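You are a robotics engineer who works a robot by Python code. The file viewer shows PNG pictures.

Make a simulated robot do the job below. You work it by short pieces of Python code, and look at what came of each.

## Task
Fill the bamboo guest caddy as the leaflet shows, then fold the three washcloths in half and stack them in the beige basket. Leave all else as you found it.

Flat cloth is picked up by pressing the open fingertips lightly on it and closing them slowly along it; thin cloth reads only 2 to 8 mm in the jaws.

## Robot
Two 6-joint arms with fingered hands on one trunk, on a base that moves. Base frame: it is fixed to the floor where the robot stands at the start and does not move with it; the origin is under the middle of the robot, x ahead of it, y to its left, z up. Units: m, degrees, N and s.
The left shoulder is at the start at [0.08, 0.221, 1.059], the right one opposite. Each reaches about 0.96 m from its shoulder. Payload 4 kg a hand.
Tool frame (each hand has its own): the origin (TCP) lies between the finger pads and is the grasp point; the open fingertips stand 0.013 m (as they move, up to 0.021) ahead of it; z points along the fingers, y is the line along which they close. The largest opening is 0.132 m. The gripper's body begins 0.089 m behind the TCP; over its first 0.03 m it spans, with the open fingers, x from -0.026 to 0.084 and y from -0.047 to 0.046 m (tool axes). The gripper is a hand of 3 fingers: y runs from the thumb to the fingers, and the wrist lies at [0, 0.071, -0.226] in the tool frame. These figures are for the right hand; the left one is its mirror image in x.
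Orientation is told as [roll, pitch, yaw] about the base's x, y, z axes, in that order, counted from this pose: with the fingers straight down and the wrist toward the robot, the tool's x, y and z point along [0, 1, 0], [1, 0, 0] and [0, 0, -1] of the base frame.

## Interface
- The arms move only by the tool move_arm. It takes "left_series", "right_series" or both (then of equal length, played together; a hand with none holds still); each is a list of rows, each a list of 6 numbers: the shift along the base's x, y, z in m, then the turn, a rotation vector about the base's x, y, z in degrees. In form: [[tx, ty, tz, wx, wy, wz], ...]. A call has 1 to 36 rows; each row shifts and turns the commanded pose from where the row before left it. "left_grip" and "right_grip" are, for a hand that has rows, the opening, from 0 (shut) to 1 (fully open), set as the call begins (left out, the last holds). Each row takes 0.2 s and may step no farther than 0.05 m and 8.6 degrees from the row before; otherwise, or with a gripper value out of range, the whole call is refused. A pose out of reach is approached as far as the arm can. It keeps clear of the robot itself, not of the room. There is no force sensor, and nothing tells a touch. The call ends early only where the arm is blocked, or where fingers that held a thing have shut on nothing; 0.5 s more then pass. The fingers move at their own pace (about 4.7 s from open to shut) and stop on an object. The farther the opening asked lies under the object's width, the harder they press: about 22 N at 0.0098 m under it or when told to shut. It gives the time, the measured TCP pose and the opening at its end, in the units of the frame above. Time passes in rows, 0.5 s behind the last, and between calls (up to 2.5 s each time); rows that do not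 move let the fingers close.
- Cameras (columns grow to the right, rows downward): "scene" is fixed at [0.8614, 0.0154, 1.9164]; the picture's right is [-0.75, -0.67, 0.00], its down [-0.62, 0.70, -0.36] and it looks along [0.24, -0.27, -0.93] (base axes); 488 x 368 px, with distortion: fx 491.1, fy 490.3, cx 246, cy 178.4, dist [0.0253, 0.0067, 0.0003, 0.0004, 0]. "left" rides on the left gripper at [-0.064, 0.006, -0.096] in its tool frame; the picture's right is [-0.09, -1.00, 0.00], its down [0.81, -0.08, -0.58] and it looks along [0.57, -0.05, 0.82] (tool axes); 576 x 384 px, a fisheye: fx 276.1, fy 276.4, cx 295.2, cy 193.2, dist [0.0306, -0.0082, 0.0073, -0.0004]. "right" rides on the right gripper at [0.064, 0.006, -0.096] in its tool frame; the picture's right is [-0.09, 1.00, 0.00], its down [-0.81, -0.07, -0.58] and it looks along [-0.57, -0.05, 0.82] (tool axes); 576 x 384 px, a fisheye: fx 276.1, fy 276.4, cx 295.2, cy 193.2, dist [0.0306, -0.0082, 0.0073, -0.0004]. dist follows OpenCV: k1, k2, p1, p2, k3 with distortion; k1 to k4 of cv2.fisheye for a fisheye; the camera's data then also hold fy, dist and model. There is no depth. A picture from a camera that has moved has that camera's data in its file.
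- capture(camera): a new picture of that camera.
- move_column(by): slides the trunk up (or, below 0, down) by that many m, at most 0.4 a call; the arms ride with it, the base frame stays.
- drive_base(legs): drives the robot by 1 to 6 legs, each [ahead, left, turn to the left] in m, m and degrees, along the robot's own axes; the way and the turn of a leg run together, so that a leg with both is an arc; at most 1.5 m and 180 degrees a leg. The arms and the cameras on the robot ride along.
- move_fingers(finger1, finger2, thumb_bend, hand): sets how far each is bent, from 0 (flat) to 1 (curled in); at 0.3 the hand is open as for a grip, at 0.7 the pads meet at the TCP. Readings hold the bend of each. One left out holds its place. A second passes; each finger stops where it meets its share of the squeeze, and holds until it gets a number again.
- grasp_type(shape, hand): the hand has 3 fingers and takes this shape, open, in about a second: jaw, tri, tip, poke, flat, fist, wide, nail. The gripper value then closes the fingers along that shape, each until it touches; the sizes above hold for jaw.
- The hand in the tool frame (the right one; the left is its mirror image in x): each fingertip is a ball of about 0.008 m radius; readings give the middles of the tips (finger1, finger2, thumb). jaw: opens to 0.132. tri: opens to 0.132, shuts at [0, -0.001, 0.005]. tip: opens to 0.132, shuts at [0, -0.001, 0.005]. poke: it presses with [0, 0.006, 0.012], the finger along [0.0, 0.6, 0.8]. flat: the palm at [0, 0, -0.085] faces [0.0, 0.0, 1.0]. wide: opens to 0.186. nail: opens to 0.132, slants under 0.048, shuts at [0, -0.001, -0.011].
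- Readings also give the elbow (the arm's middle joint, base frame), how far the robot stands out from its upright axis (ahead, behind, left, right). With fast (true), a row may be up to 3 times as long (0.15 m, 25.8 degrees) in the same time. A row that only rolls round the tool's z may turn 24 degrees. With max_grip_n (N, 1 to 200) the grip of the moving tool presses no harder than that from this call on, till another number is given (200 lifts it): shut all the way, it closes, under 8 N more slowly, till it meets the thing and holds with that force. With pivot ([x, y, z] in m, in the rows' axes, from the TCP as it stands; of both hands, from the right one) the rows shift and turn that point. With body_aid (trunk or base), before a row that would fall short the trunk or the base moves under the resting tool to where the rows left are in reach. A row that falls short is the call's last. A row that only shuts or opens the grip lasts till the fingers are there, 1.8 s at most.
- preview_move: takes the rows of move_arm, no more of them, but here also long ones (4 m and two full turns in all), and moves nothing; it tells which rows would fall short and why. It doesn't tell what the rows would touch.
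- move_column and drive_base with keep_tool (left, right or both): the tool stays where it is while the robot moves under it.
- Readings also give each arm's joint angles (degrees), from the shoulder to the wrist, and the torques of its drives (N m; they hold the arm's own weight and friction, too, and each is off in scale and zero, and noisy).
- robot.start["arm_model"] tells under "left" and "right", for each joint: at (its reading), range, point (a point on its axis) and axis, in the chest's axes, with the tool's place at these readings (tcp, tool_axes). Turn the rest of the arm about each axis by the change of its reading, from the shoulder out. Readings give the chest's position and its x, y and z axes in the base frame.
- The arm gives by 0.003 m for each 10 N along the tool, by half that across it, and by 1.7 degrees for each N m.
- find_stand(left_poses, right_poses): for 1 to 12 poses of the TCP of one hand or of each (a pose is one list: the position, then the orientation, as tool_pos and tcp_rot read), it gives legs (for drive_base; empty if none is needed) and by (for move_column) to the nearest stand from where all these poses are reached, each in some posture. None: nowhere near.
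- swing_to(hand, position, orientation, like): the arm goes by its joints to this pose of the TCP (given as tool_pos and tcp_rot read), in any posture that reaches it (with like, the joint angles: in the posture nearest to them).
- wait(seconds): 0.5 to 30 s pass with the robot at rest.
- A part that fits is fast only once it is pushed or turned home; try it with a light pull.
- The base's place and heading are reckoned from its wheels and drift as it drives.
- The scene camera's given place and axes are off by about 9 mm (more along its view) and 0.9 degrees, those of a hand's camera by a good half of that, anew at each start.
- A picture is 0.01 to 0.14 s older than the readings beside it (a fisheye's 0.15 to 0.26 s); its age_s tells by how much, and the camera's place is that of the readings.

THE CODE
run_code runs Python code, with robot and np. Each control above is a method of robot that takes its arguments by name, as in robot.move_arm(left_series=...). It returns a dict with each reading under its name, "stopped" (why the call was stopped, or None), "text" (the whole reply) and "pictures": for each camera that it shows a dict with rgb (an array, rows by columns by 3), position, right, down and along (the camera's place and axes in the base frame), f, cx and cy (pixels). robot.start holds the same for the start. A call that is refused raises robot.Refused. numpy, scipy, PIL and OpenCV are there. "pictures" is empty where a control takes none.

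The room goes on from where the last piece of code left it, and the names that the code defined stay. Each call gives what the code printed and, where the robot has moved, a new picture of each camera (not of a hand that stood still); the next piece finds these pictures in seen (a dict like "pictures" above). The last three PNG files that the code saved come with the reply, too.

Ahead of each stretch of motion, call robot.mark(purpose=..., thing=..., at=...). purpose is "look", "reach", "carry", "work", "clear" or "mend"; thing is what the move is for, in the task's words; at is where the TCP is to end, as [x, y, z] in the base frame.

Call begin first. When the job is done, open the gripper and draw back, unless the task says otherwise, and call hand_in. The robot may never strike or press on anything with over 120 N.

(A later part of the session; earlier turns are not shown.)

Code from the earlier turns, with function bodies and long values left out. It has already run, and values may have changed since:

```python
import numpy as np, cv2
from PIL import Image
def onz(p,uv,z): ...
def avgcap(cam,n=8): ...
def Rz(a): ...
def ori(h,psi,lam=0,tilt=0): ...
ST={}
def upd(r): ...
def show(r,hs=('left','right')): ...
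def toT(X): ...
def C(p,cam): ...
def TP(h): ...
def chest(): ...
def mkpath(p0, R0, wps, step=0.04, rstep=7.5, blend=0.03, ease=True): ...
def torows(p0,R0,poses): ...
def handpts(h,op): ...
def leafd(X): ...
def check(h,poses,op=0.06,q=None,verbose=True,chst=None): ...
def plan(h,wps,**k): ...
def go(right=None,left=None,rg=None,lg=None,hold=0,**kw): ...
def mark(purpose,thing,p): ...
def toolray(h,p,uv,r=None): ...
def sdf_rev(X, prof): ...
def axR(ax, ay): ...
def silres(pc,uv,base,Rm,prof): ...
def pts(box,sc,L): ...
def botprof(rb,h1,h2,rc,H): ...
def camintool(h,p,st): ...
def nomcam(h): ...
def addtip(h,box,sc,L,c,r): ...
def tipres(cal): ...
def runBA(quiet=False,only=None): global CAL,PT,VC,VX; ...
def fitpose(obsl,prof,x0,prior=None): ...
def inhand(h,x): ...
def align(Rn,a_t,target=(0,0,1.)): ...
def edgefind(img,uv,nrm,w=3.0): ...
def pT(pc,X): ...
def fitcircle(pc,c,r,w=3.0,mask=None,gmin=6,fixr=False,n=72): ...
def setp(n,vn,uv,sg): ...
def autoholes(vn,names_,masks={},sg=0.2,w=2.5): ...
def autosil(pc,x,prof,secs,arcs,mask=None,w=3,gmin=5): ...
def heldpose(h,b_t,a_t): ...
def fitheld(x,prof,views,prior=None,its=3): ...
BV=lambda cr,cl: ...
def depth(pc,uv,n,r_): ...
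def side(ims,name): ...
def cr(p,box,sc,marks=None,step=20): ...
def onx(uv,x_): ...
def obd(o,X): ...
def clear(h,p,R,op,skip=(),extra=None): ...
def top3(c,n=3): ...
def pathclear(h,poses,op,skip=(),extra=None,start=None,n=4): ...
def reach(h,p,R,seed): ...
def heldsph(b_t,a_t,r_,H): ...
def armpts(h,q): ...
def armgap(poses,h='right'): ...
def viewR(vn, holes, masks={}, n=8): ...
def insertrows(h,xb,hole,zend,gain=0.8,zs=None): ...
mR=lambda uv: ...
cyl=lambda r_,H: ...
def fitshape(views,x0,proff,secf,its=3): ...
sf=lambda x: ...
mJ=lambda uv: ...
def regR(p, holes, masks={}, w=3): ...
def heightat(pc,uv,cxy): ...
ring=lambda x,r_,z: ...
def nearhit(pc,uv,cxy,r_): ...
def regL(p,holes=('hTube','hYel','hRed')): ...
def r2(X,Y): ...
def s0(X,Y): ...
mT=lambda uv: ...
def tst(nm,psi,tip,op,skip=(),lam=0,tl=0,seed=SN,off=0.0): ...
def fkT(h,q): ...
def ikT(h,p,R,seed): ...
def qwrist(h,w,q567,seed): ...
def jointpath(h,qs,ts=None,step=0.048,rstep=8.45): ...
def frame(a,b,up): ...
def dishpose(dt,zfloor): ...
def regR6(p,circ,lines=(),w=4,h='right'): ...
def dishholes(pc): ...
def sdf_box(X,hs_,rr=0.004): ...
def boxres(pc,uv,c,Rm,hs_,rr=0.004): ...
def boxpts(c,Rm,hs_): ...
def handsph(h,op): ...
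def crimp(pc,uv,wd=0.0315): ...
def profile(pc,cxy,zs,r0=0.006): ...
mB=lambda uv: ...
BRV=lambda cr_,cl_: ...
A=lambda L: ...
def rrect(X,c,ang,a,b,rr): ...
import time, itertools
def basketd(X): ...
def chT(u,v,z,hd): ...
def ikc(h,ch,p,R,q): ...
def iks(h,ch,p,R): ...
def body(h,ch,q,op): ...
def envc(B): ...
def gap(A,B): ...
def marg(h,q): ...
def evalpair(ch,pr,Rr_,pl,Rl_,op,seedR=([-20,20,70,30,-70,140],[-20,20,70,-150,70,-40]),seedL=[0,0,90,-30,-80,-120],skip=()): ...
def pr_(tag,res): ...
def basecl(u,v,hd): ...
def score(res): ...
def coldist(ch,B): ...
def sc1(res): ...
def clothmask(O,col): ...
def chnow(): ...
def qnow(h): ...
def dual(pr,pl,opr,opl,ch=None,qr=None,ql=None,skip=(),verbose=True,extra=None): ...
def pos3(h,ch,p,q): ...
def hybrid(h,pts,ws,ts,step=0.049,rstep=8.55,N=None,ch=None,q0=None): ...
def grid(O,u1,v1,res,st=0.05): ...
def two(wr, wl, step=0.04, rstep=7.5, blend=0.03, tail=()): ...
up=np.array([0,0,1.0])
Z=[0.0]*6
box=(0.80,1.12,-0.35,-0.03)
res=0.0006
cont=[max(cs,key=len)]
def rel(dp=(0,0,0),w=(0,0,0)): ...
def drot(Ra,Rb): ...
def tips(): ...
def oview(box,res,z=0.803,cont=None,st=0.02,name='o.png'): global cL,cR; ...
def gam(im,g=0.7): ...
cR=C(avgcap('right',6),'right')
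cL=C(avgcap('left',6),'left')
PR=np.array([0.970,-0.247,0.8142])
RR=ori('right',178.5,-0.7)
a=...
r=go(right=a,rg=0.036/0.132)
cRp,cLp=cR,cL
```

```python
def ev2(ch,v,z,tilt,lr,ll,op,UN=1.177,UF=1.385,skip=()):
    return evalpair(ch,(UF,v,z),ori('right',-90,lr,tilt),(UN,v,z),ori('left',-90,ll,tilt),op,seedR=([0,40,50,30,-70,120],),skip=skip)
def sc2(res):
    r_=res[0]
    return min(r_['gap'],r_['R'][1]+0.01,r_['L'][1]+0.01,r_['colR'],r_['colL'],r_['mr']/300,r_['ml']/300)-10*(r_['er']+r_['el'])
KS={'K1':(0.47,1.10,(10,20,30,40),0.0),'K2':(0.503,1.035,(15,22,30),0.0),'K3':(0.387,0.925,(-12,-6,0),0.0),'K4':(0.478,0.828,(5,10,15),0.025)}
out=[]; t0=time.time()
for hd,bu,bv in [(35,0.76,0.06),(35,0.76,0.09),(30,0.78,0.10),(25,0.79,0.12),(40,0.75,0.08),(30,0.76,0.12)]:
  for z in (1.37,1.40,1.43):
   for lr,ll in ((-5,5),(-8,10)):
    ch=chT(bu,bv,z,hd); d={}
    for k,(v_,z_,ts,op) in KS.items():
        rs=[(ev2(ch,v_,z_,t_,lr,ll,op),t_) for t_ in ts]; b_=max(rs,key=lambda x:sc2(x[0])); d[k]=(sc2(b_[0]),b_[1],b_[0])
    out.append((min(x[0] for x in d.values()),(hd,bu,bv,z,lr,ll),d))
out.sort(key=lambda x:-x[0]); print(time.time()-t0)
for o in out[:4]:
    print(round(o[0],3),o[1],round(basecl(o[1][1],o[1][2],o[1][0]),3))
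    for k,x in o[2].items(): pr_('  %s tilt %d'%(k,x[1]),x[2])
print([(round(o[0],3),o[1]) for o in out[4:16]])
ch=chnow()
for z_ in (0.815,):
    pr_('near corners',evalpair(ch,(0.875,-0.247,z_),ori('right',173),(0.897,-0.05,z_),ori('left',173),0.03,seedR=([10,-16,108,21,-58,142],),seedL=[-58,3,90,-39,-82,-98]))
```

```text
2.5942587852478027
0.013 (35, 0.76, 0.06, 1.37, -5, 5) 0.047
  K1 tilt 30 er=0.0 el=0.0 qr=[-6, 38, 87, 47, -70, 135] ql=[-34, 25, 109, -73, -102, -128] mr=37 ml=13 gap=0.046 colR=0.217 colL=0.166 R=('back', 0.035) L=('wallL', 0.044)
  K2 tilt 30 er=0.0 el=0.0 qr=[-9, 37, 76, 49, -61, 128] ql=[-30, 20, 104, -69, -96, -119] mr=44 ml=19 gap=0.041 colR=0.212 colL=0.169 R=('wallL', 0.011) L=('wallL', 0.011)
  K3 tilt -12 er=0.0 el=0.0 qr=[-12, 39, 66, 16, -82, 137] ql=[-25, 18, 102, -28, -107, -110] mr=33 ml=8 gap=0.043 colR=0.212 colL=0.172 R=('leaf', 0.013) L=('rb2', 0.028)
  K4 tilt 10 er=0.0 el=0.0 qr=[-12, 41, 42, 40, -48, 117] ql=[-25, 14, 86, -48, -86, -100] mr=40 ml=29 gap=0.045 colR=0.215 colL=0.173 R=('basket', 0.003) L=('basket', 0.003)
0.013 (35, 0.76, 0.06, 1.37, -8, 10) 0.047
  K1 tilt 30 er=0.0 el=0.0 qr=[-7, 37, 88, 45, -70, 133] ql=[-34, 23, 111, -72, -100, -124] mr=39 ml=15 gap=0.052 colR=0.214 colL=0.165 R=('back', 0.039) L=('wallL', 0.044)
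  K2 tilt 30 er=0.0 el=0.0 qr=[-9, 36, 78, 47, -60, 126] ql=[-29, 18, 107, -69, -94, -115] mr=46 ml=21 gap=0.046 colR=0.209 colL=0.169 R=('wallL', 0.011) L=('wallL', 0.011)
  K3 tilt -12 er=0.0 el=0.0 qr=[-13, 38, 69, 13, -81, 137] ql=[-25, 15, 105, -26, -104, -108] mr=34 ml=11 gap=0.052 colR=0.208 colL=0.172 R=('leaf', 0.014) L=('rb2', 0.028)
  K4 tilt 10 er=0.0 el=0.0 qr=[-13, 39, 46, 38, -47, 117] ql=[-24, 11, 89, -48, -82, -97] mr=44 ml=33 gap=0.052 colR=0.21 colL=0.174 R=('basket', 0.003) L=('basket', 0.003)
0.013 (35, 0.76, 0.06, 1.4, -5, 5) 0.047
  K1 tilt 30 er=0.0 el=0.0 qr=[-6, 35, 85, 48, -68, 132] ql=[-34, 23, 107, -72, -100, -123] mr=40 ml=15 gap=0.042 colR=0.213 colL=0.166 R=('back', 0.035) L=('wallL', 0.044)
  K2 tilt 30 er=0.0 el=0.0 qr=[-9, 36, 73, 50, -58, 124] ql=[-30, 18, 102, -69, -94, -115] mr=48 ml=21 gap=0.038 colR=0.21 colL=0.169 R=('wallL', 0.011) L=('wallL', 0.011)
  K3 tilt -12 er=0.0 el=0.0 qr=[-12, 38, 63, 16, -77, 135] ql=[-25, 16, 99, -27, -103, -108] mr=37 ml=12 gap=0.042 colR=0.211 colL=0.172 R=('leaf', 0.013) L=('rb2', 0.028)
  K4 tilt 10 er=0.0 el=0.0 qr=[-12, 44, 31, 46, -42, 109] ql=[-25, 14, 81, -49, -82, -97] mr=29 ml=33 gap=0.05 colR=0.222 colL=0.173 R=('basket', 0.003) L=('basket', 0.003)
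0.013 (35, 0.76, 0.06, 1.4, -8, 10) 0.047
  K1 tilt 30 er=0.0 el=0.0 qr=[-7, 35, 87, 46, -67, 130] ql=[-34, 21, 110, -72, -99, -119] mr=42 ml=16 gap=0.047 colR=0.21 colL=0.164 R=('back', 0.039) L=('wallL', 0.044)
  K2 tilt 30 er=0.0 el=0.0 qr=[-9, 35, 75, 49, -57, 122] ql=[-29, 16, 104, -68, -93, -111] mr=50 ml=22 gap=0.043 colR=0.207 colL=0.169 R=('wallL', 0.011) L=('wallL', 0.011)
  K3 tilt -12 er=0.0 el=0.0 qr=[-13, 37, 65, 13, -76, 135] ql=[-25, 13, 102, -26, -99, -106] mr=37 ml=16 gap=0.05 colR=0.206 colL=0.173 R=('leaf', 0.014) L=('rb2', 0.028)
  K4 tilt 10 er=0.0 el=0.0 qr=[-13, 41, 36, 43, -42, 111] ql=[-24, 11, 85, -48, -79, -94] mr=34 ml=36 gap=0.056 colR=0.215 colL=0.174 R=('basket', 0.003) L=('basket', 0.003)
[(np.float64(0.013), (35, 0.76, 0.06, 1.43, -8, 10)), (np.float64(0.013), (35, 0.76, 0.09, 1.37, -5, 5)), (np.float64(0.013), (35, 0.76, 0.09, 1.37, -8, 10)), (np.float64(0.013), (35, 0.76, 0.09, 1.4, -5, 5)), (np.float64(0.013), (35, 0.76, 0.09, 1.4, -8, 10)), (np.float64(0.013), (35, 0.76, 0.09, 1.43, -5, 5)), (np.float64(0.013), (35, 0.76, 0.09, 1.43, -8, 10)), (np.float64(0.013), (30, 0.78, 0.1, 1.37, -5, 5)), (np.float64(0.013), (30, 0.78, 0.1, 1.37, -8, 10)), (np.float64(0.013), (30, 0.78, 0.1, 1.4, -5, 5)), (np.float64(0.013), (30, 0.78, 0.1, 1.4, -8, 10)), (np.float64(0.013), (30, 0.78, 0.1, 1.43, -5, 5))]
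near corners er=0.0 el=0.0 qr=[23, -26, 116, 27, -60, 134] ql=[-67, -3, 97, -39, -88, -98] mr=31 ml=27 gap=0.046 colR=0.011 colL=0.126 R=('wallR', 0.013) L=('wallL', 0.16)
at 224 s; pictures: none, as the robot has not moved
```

```python
mark('mend','orange washcloth',(0.96,-0.25,0.865))
rr=[rel((0,0,0.01)),rel((0,0,0.02)),rel((-0.005,0.003,0.02))]+[Z]*4
ll=[Z,Z,rel((0,0,0.004)),rel((0,0.005,0.002)),rel((0,0.009,0)),rel((0,0.009,0)),rel((0,0.004,0))]
r=upd(robot.move_arm(right_series=rr,left_series=ll)); show(r); tips()
oview(box,res,cont=cont)
```

```text
t 225.6 stopped None
left [0.937, -0.2396, 0.8208] [1.1, 0.0, 168.2] open 0.012 q [-57.5, 0.4, 0.0, 94.5, -39.0, -85.7, -101.2]
right [0.9049, -0.4165, 0.8646] [0.4, 0.1, 168.3] open 0.0369 q [10.5, -15.2, 0.0, 117.0, 21.2, -67.4, 146.0]
base [0.6827, 0.0212, -32.9] chest [0.6847, 0.0214, 1.4297] out [0.49, 0.29, 0.32, 0.34]
right [ 0.9656 -0.2446  0.8646] [[0.9401, -0.2563, 0.8599], [0.9392, -0.2329, 0.8595], [0.9924, -0.2454, 0.8599]] [0.59, 0.59, 0.59]
left [ 0.965  -0.0648  0.8208] [[0.9575, -0.0533, 0.8167], [0.955, -0.0763, 0.817], [0.9747, -0.0656, 0.8207]] [0.71, 0.69, 0.67]
at 226 s; pictures: scene, right, left, o.png
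```

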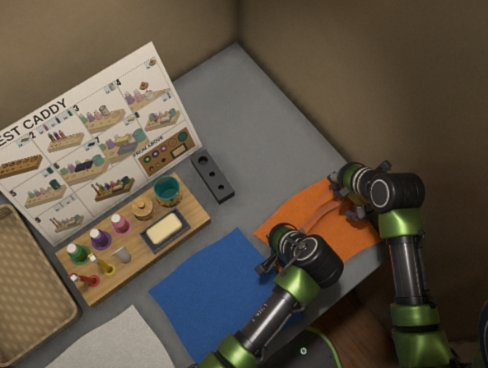

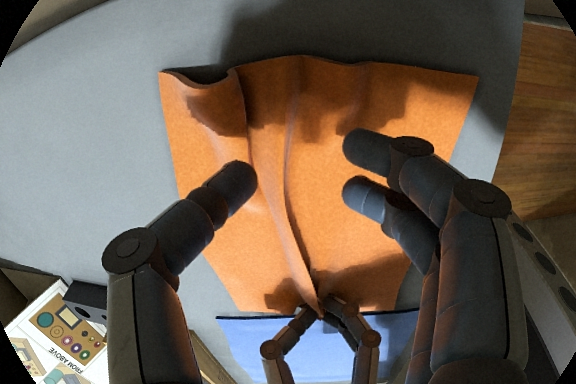

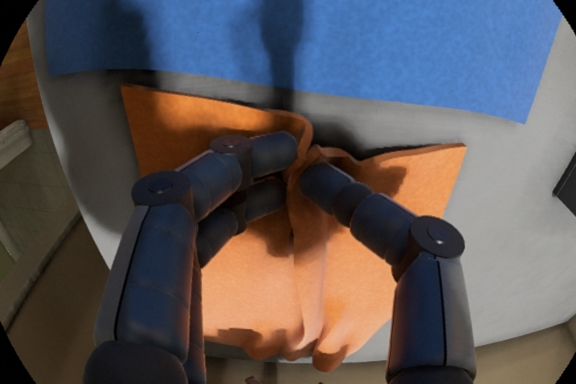

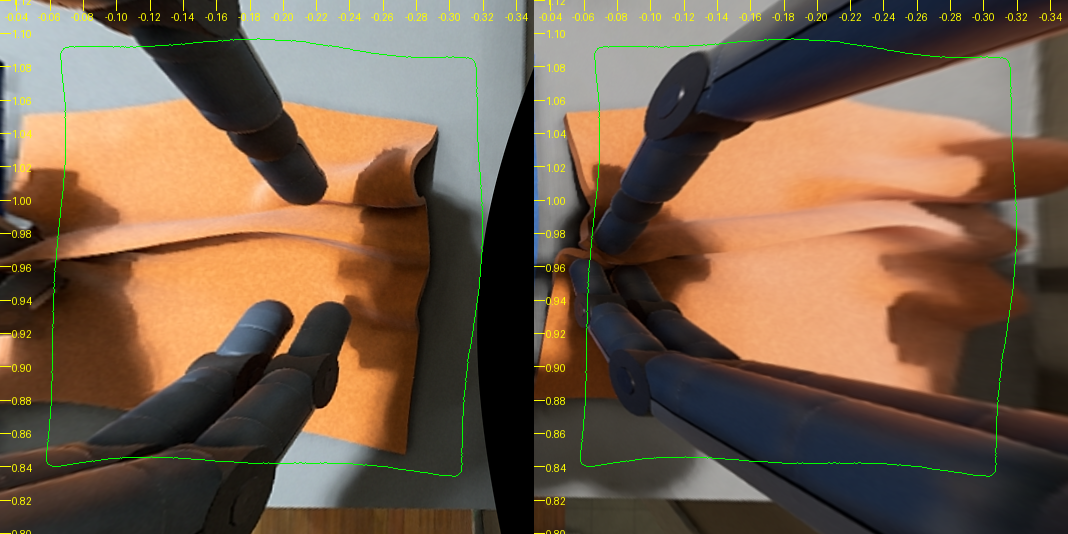

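```python
PR=np.array([0.880,-0.250,0.8143]); RR=ori('right',172,-2)
PL=np.array([0.906,-0.057,0.8158]); RL=ori('left',175,0)
pl0,Rl0=TP('left'); pr0,Rr0=TP('right')
b=[(pl0,Rl0)]*3+plan('left',[(pl0+up*0.04,None),(PL+up*0.045,RL),(PL+up*0.028,RL)],step=0.022,blend=0.02)
a=plan('right',[(PR+up*0.048,RR),(PR+up*0.028,RR)],step=0.016,blend=0.015)
print(len(a),len(b))
dual(a,b,0.03,0.03)
mark('mend','orange washcloth',PR)
r=go(right=a,left=b,rg=0.03/0.132,lg=0.03/0.132); tips()
box=(0.80,1.08,-0.33,0.01); res=0.0006
oview(box,res)
```

```text
9 11
11 rows err 0.0002 dq 2.8 col 0.013 gap (0.039, 9) marg {'right': (23, 'j', 2, 'row', 5), 'left': (21, 'j', 4, 'row', 8)} 
   near [(('l', 'table'), (0.008, 0)), (('r', 'wallR'), (0.014, 10)), (('r', 'table'), (0.03, 10)), (('l', 'holder'), (0.131, 0)), (('l', 'caddy'), (0.138, 0)), (('l', 'wallL'), (0.164, 10))] 
   q [ 21. -26. 121.  23. -62. 139.] [ -66.   -2.  100.  -40.  -93. -101.]
t 227.3 stopped None
  right [ 0.9043 -0.2483  0.8633] err mm [24.3  1.7 21. ] deg 1.83 open 0.0302 q [17.1, -23.5, 0.0, 122.9, 21.5, -65.4, 143.0]
  left [ 0.9605 -0.0629  0.8551] err mm [54.5 -5.9 11.3] deg 3.76 open 0.0302 q [-58.1, 0.2, 0.0, 100.5, -39.1, -90.5, -104.4]
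right [ 0.9043 -0.2483  0.8633] [[0.8802, -0.2577, 0.8594], [0.8841, -0.2346, 0.8575], [0.929, -0.2507, 0.8593]] [0.61, 0.62, 0.61]
left [ 0.9605 -0.0629  0.8551] [[0.9376, -0.0507, 0.8498], [0.9368, -0.0747, 0.8497], [0.9841, -0.0636, 0.8509]] [0.61, 0.61, 0.61]
at 227 s; pictures: scene, right, left, o.png
```

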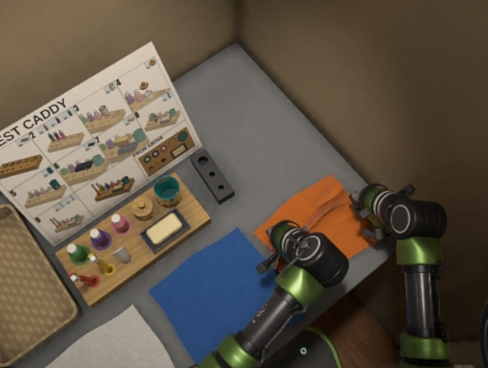

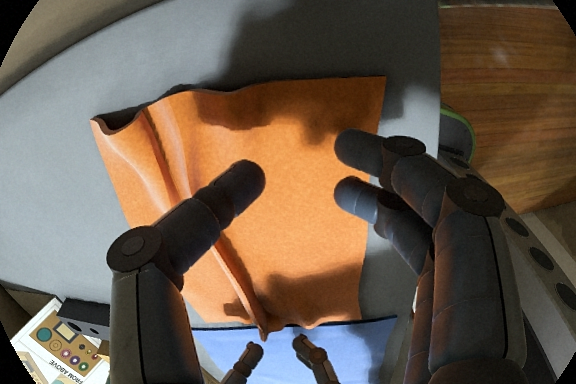

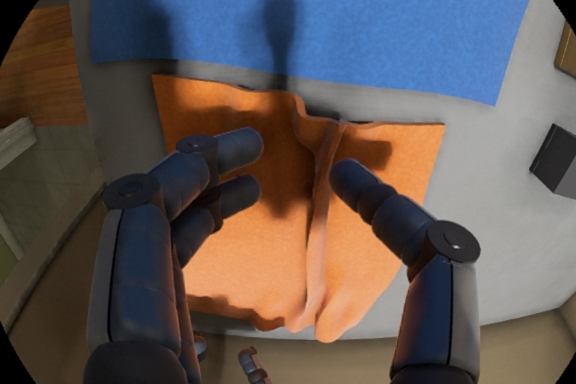

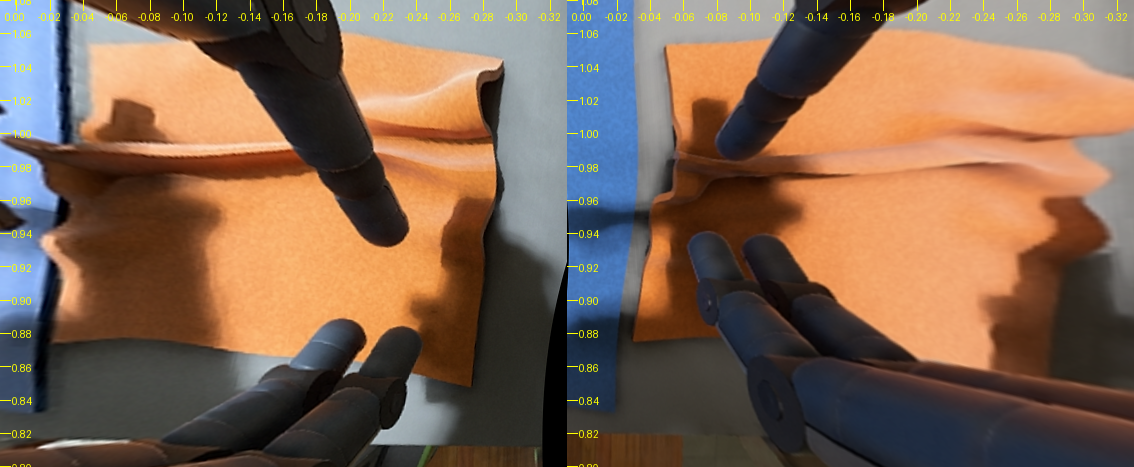

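```python
print([l for l in r['text'].split('\n') if 'short' in l or 'row' in l or 'reach' in l]); print(r['text'][-600:])
def prev(a=None,b=None):
    k={}
    n=max(len(x) for x in (a,b) if x is not None)
    for h,ps in(('right',a),('left',b)):
        if ps is not None: rows=torows(*TP(h),ps); k[h+'_series']=rows+[Z]*(n-len(rows))
    t=robot.preview_move(**k)['text']; print('\n'.join(l for l in t.split('\n') if 'fingertips' not in l))
prev(plan('right',[(PR+up*0.03,RR),(PR,RR)],step=0.015))
prev(None,plan('left',[(PL+up*0.03,RL),(PL,RL)],step=0.015))
```

```text
["right hand out of reach, approached as far as the arm can: row 6 (row 6: the arm would meet the robot's body; short by 0.014 m and 1.0 degrees)"]
 -0.34, 0.33, 9.65, 0.16, 0.36, 0.08]
right_elbow: [0.557, -0.1181, 1.071]
right hand out of reach, approached as far as the arm can: row 6 (row 6: the arm would meet the robot's body; short by 0.014 m and 1.0 degrees)
left joints allow a turn about the tool's z of: [60.0, -40.0]
right joints allow a turn about the tool's z of: [20.0, -70.0]
trunk travel left (down, up): [-0.682, 0.158]
robot x, y, heading: [0.6827, 0.0212, -32.9]
stands out: [0.44, 0.29, 0.32, 0.36]
chest position: [0.6846, 0.0217, 1.4297]
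chest axes: [[0.839, -0.5441, -0.001], [0.5441, 0.839, 0.0006], [0.0005, -0.0011, 1.0]]
right hand would fall short: row 1, 2, 3, 4, 6 (row 1: the arm would meet the robot's body; short by 0.006 m and 0.0 degrees; the last pose is in reach with the trunk moved by 0.1 m; with body_aid the robot looks for a place from which the rows are in reach)
every row is in reach
at 227 s; pictures: scene
```

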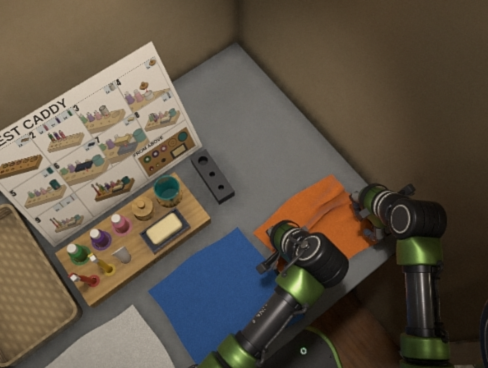

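```python
for dz in (0.03,0.05,0.07,0.09):
    print(dz); pr0=TP('right')[0]
    prev(plan('right',[(pr0-up*dz,None),(PR+up*(0.025-dz),RR),(PR-up*dz,RR),(PR+(0.03,0.005,0.04-dz),RR),(PR+(0.16,0.05,0.22-dz),RR)],step=0.025,blend=0.0))
cL_=cL; cR_=cR
side([gam(cr(cR,(330,50,420,130),7,step=10)),gam(cr(cL,(130,50,220,130),7,step=10))],'c.png')
```

```text
0.03
right hand would fall short: row 3, 4 (row 3: the arm would meet the robot's body; short by 0.023 m and 1.0 degrees; another posture of the arm reaches the last pose; with body_aid the robot looks for a place from which the rows are in reach)
0.05
right hand would fall short: row 4, 5 (row 4: the arm would meet the robot's body; short by 0.024 m and 1.0 degrees; another posture of the arm reaches the last pose; with body_aid the robot looks for a place from which the rows are in reach)
0.07
right hand would fall short: row 5, 6 (row 5: the arm would meet the robot's body; short by 0.024 m and 1.0 degrees; another posture of the arm reaches the last pose; with body_aid the robot looks for a place from which the rows are in reach)
0.09
right hand would fall short: row 6 (row 6: the arm would meet the robot's body; short by 0.024 m and 1.0 degrees; another posture of the arm reaches the last pose; with body_aid the robot looks for a place from which the rows are in reach)
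at 227 s; pictures: scene, c.png
```

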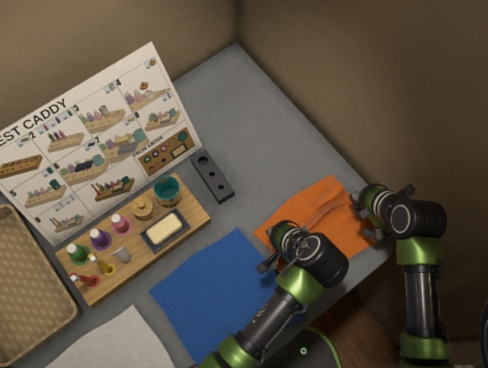

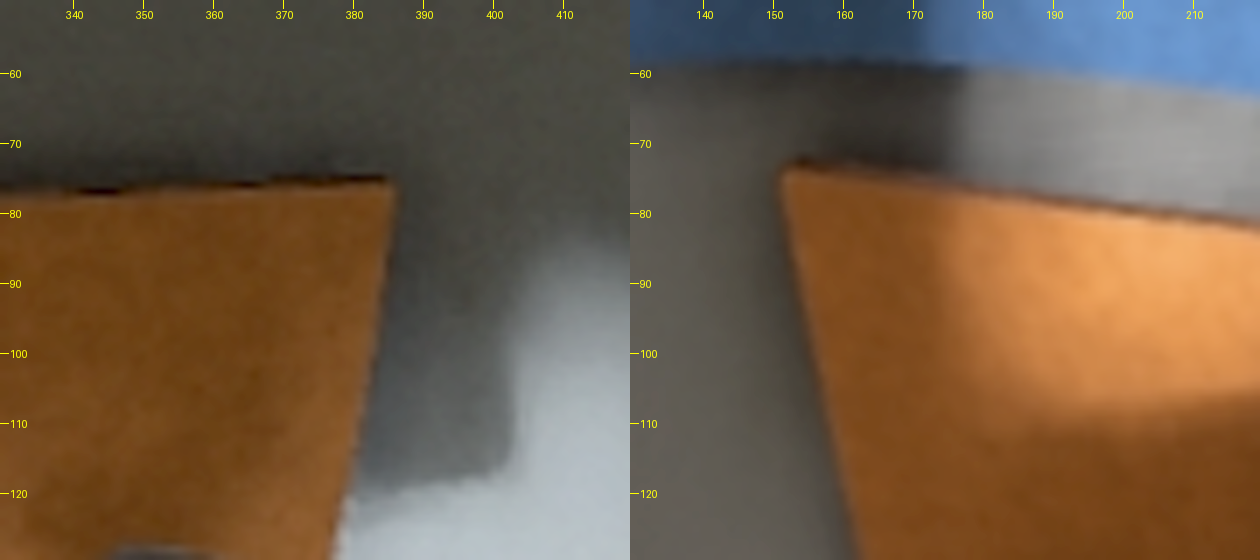

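```python
ch=chnow(); hd0=np.degrees(np.arctan2(ch[1][1,0],ch[1][0,0])); print(hd0)
def equiv(p,R,ch2):
    # pose that has, for the present chest, the same relative pose as (p,R) has for chest ch2
    M=ch[1]@ch2[1].T; return ch[0]+M@(np.array(p)-ch2[0]),M@R
def colx(h,ch2,p,R,seed):
    q,e=ikc(h,ch2,p,R,seed); B,W=body(h,ch2,q,0.03); return q.round(0),((W[2]-ch2[0])@ch2[1]).round(3),round(float(coldist(ch2,B)),3)
print('now',colx('right',ch,*TP('right'),qnow('right')))
for tag,ch2 in [('same',ch),('up.1',(ch[0]+up*0.1,ch[1])),('up.15',(ch[0]+up*0.15,ch[1])),('back.04',(ch[0]-ch[1][:,0]*0.04,ch[1])),('back.06',(ch[0]-ch[1][:,0]*0.06,ch[1])),('turn-8',(ch[0],Rz(-8)@ch[1])),('turn-12',(ch[0],Rz(-12)@ch[1]))]:
    print(tag,colx('right',ch2,PR+up*0.02,RR,qnow('right')),colx('right',ch2,PR,RR,qnow('right')))
    pe,Re=equiv(PR+up*0.02,RR,ch2); pe2,Re2=equiv(PR,RR,ch2)
    prev([(pe,Re),(pe2,Re2)])
print(pT(cR,(386,75.5),0.803) if False else toT(onz(cR,np.array([386,75.5]),0.803)),toT(onz(cL,np.array([151,73.5]),0.803)),toT(onz(cL,np.array([163,130.]),0.803)),toT(onz(cR,np.array([377,130.]),0.803)),toT(onz(cL,np.array([200,79.]),0.803)))
```

```text
-22.46381741752007
now (array([ 17., -23., 123.,  21., -66., 143.]), array([-0.03 , -0.188, -0.36 ]), 0.033)
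same (array([ 21., -26., 120.,  24., -61., 138.]), array([-0.045, -0.174, -0.353]), 0.014) (array([ 21., -26., 116.,  24., -58., 137.]), array([-0.044, -0.175, -0.354]), 0.015)
right hand would fall short: row 1 (row 1: the arm would meet the robot's body; short by 0.038 m and 2.0 degrees; the last pose is in reach with the trunk moved by 0.1 m; with body_aid the robot looks for a place from which the rows are in reach)
up.1 (array([ 21., -23., 101.,  29., -46., 130.]), array([-0.029, -0.18 , -0.359]), 0.027) (array([ 21., -22.,  97.,  30., -43., 127.]), array([-0.022, -0.183, -0.361]), 0.032)
right hand would fall short: row 1, 2 (row 1: the arm would meet the robot's body; short by 0.13 m and 2.0 degrees; another posture of the arm reaches the last pose; with body_aid the robot looks for a place from which the rows are in reach)
up.15 (array([ 21., -20.,  90.,  33., -39., 124.]), array([-0.011, -0.187, -0.365]), 0.042) (array([ 21., -19.,  85.,  36., -37., 120.]), array([-0.002, -0.19 , -0.367]), 0.05)
right hand would fall short: row 1, 2 (row 1: the arm would meet the robot's body; short by 0.179 m and 1.0 degrees; another posture of the arm reaches the last pose; with body_aid the robot looks for a place from which the rows are in reach)
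back.04 (array([ 17., -20., 116.,  21., -61., 143.]), array([-0.012, -0.192, -0.365]), 0.046) (array([ 17., -20., 112.,  22., -58., 141.]), array([-0.011, -0.193, -0.365]), 0.047)
every row is in reach
back.06 (array([ 16., -17., 113.,  20., -61., 144.]), array([ 0.006, -0.2  , -0.369]), 0.063) (array([ 16., -17., 110.,  21., -58., 143.]), array([ 0.006, -0.2  , -0.369]), 0.063)
every row is in reach
turn-8 (array([  8., -22., 117.,  20., -60., 144.]), array([-0.026, -0.206, -0.362]), 0.051) (array([  8., -22., 113.,  21., -57., 143.]), array([-0.025, -0.206, -0.362]), 0.051)
every row is in reach
turn-12 (array([  3., -20., 115.,  19., -60., 146.]), array([-0.012, -0.217, -0.366]), 0.066) (array([  3., -19., 112.,  20., -57., 145.]), array([-0.011, -0.217, -0.366]), 0.067)
every row is in reach
[[ 0.8479 -0.2725  0.803 ]] [[ 0.8753 -0.029   0.803 ]] [[ 0.8781 -0.065   0.803 ]] [[ 0.856  -0.2391  0.803 ]] [[ 0.9055 -0.0336  0.803 ]]
at 227 s; pictures: scene
```

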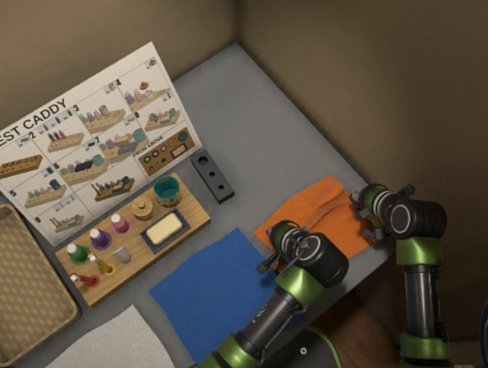

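```python
print(basecl(0.628,0.164,-22.5))
mark('reach','orange washcloth',PR)
r=upd(robot.drive_base(legs=[[-0.045,0,0]])); show(r); tips()
oview(box,res)
side([gam(cr(cR,(270,40,400,170),5,step=10)),gam(cr(cL,(170,50,300,180),5,step=10))],'c.png')
```

```text
0.06050078131284553
t 229.1 stopped None
left [0.896, -0.2142, 0.8546] [1.0, 0.0, 168.0] open 0.0306 q [-58.1, 0.2, 0.0, 100.4, -39.0, -90.5, -104.3]
right [0.8067, -0.3858, 0.8627] [1.6, -0.2, 163.2] open 0.0302 q [17.1, -23.4, 0.0, 122.9, 21.5, -65.5, 143.1]
base [0.6454, 0.0455, -32.8] chest [0.6487, 0.0447, 1.4297] out [0.44, 0.29, 0.32, 0.36]
right [ 0.8635 -0.2323  0.8627] [[0.8394, -0.2418, 0.8588], [0.8434, -0.2186, 0.857], [0.8882, -0.2348, 0.8587]] [0.61, 0.62, 0.61]
left [ 0.92   -0.0473  0.8546] [[0.8971, -0.035, 0.8494], [0.8963, -0.059, 0.8492], [0.9437, -0.048, 0.8504]] [0.61, 0.61, 0.61]
at 229 s; pictures: scene, right, left, o.png, c.png
```

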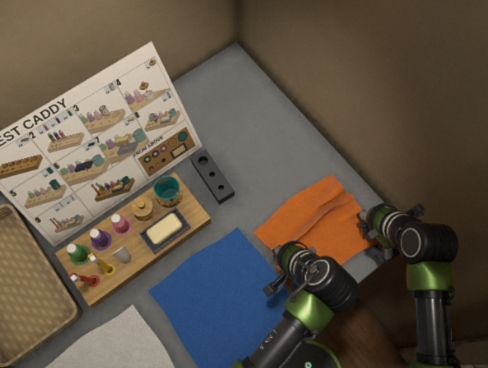

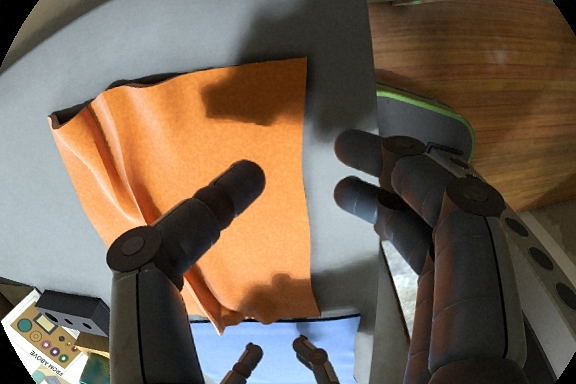

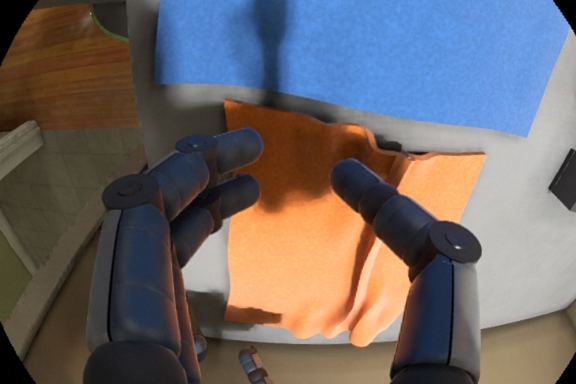

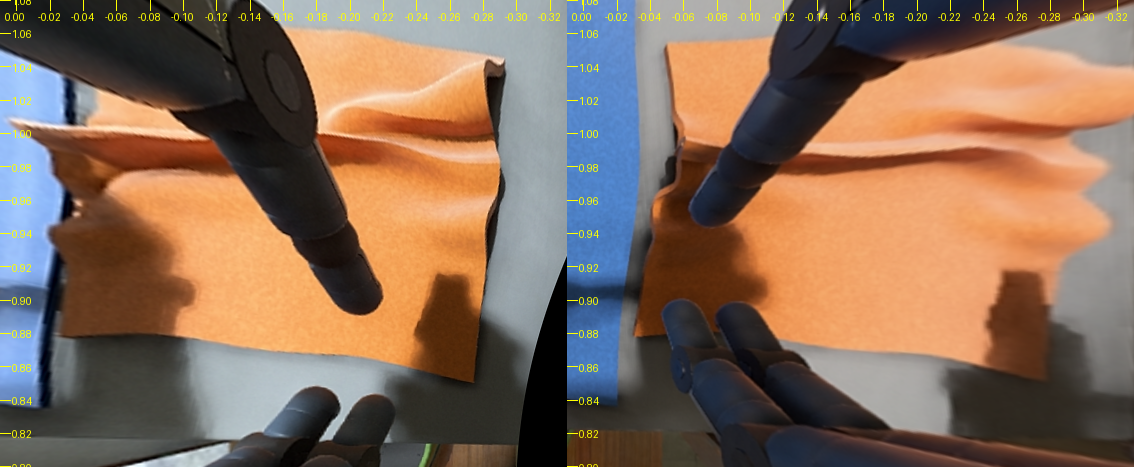

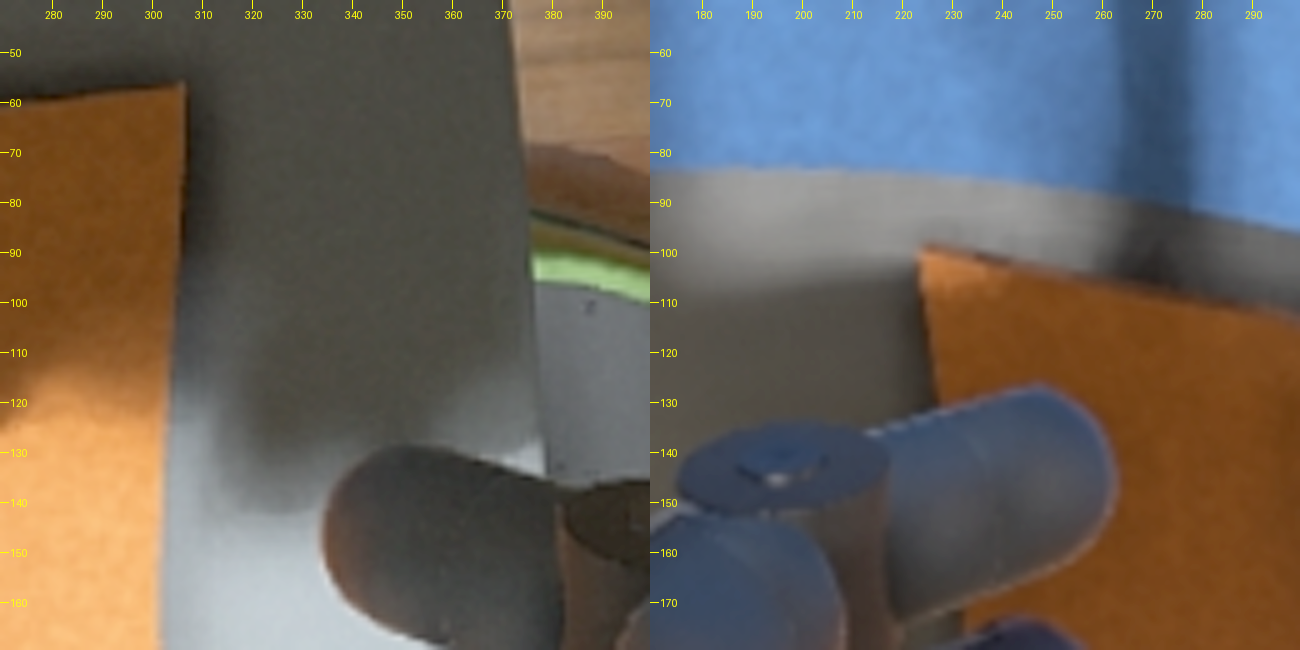

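```python
PR=np.array([0.8835,-0.2515,0.8143]); RR=ori('right',170,-1.5)
PL=np.array([0.9070,-0.0555,0.8158]); RL=ori('left',177,0)
a,b=two([(PR+up*0.025,RR),(PR+up*0.006,RR)],[(PL+up*0.022,RL),(PL+up*0.006,RL)],step=0.022,blend=0.012)
a+=[(PR+up*0.002,RR),(PR,RR)]; b+=[(PL+up*0.002,RL),(PL,RL)]
dual(a,b,0.03,0.03); prev(a,b)
tq0={h:np.array(ST[h+'_joint torques']) for h in('right','left')}
r=go(right=a,left=b); tips()
for h in('right','left'): print(h,tq0[h],r[h+'_joint torques'])
```

```text
6 rows err 0.0001 dq 3.4 col 0.037 gap (0.044, 2) marg {'right': (26, 'j', 2, 'row', 0), 'left': (25, 'j', 4, 'row', 0)} 
   near [(('r', 'table'), (0.002, 5)), (('l', 'table'), (0.003, 5)), (('r', 'wallR'), (0.011, 2)), (('l', 'wallL'), (0.152, 0)), (('l', 'caddy'), (0.182, 0)), (('l', 'holder'), (0.187, 0))] 
   q [ 17. -19. 112.  21. -58. 145.] [ -60.    2.   92.  -39.  -86. -100.]
every row is in reach
t 230.8 stopped None
  right [ 0.8827 -0.2507  0.8155] err mm [-0.8  0.8  1.2] deg 0.28 open 0.0302 q [16.7, -19.5, 0.0, 112.1, 20.3, -57.4, 144.8]
  left [ 0.9061 -0.0551  0.8172] err mm [-0.9  0.4  1.4] deg 0.17 open 0.0308 q [-60.2, 1.4, 0.0, 92.8, -39.3, -86.7, -100.4]
right [ 0.8827 -0.2507  0.8155] [[0.858, -0.2585, 0.8116], [0.8635, -0.2357, 0.8097], [0.9071, -0.2549, 0.8116]] [0.61, 0.62, 0.61]
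left [ 0.9061 -0.0551  0.8172] [[0.8853, -0.0423, 0.8123], [0.8821, -0.0661, 0.8117], [0.9298, -0.0563, 0.813]] [0.61, 0.61, 0.61]
right [-0.15  0.21 -0.01  9.36  0.24  0.33  0.03] [0.82, 1.03, -0.16, 8.33, 0.02, 0.41, -0.08]
left [-2.02  8.09 -1.5   9.48 -0.52  0.31 -0.14] [-2.14, 8.52, -1.6, 8.15, -0.31, 0.47, -0.02]
at 231 s; pictures: scene, right, left
```

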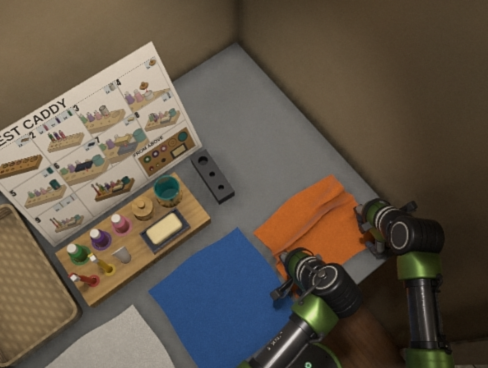

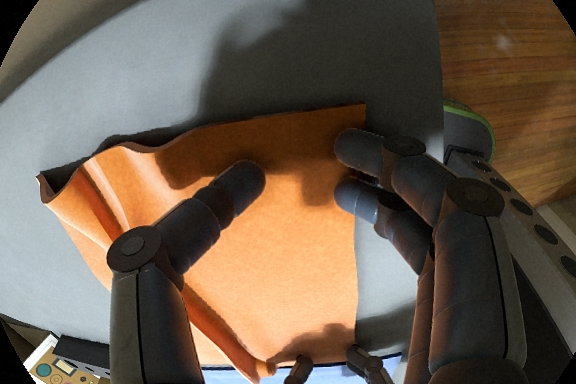

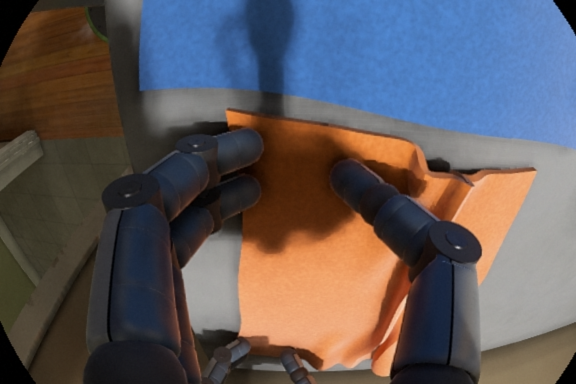

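```python
mark('reach','orange washcloth',PR)
r=upd(robot.move_arm(right_series=[Z]*6,left_series=[Z]*6,right_grip=0,left_grip=0)); show(r); tips()
cR=C(avgcap('right',4),'right'); cL=C(avgcap('left',4),'left')
side([gam(cr(cR,(220,70,400,260),4,step=20)),gam(cr(cL,(200,70,380,260),4,step=20))],'c.png')
```

```text
t 233.8 stopped None
left [0.88, -0.2198, 0.8175] [0.2, -0.2, 166.6] open 0.0 q [-60.2, 1.5, 0.0, 92.8, -39.1, -86.7, -100.4]
right [0.822, -0.4075, 0.8166] [1.7, 0.0, 159.3] open 0.0 q [16.6, -19.5, 0.0, 112.3, 20.2, -57.6, 144.9]
base [0.6454, 0.0455, -32.8] chest [0.6468, 0.0461, 1.4298] out [0.45, 0.29, 0.32, 0.37]
right [ 0.8825 -0.2509  0.8166] [[0.8739, -0.2622, 0.8109], [0.8777, -0.2375, 0.8097], [0.8918, -0.2528, 0.8111]] [0.7, 0.7, 0.7]
left [ 0.9053 -0.0558  0.8175] [[0.8963, -0.0432, 0.813], [0.8971, -0.0677, 0.8115], [0.9133, -0.0552, 0.8136]] [0.69, 0.7, 0.7]
at 234 s; pictures: scene, right, left, c.png
```

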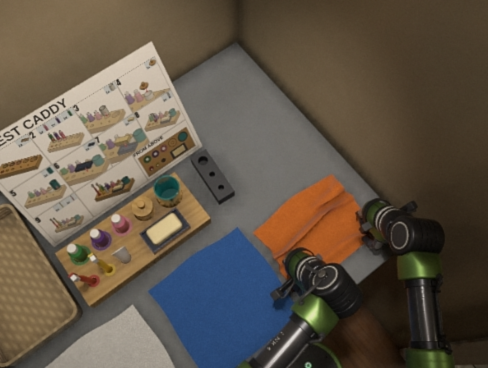

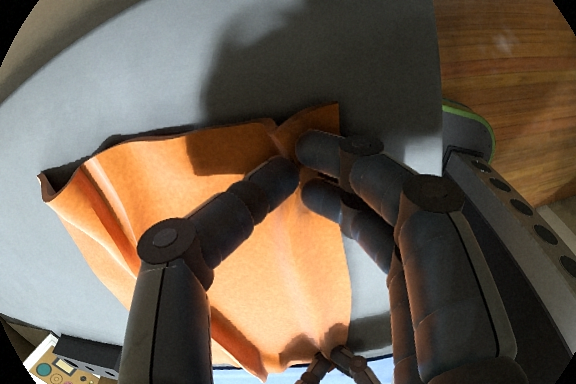

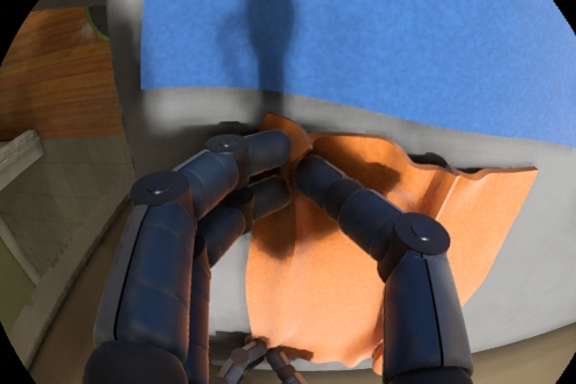

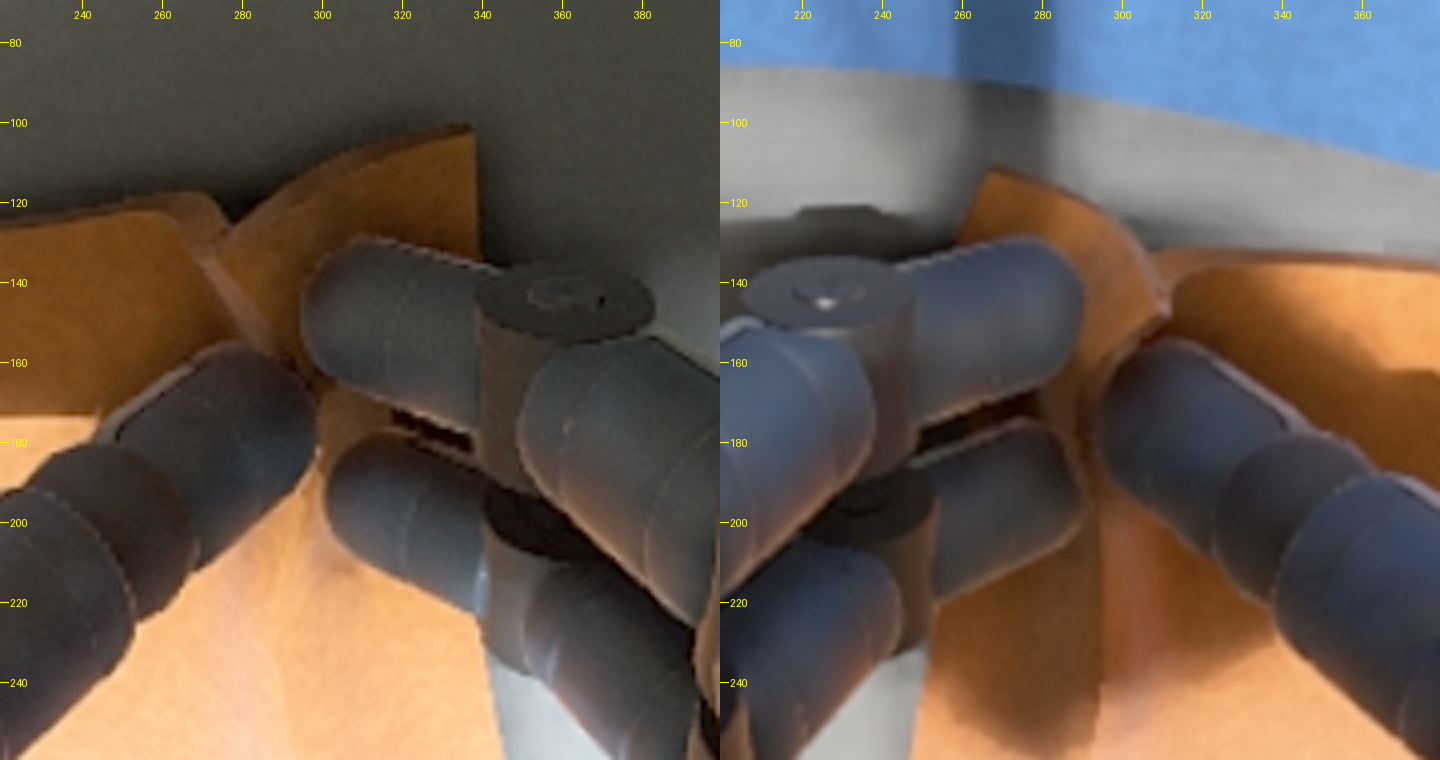

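```python
mark('carry','orange washcloth',PR+up*0.025)
rows=[rel((0,0,0.006)),rel((0.001,0,0.01)),rel((0.003,0,0.01))]
r=upd(robot.move_arm(right_series=rows,left_series=rows)); show(r); tips()
cR=C(avgcap('right',4),'right'); cL=C(avgcap('left',4),'left')
side([gam(cr(cR,(220,70,400,260),4,step=20)),gam(cr(cL,(200,70,380,260),4,step=20))],'c.png')
```

```text
t 235.1 stopped None
left [0.8851, -0.2202, 0.8424] [0.1, -0.2, 166.6] open 0.0 q [-59.6, 1.5, 0.0, 97.0, -39.0, -89.6, -103.5]
right [0.8263, -0.4085, 0.8409] [1.7, 0.0, 159.3] open 0.0 q [16.0, -19.1, 0.0, 116.1, 19.0, -61.4, 147.1]
base [0.6454, 0.0455, -32.8] chest [0.6477, 0.0454, 1.4297] out [0.46, 0.29, 0.32, 0.37]
right [ 0.8869 -0.2511  0.8409] [[0.8783, -0.2624, 0.8352], [0.8821, -0.2377, 0.834], [0.8962, -0.253, 0.8354]] [0.7, 0.7, 0.7]
left [ 0.9104 -0.0552  0.8424] [[0.9014, -0.0427, 0.8379], [0.9022, -0.0671, 0.8363], [0.9181, -0.0556, 0.8384]] [0.69, 0.7, 0.7]
at 236 s; pictures: scene, right, left, c.png
```

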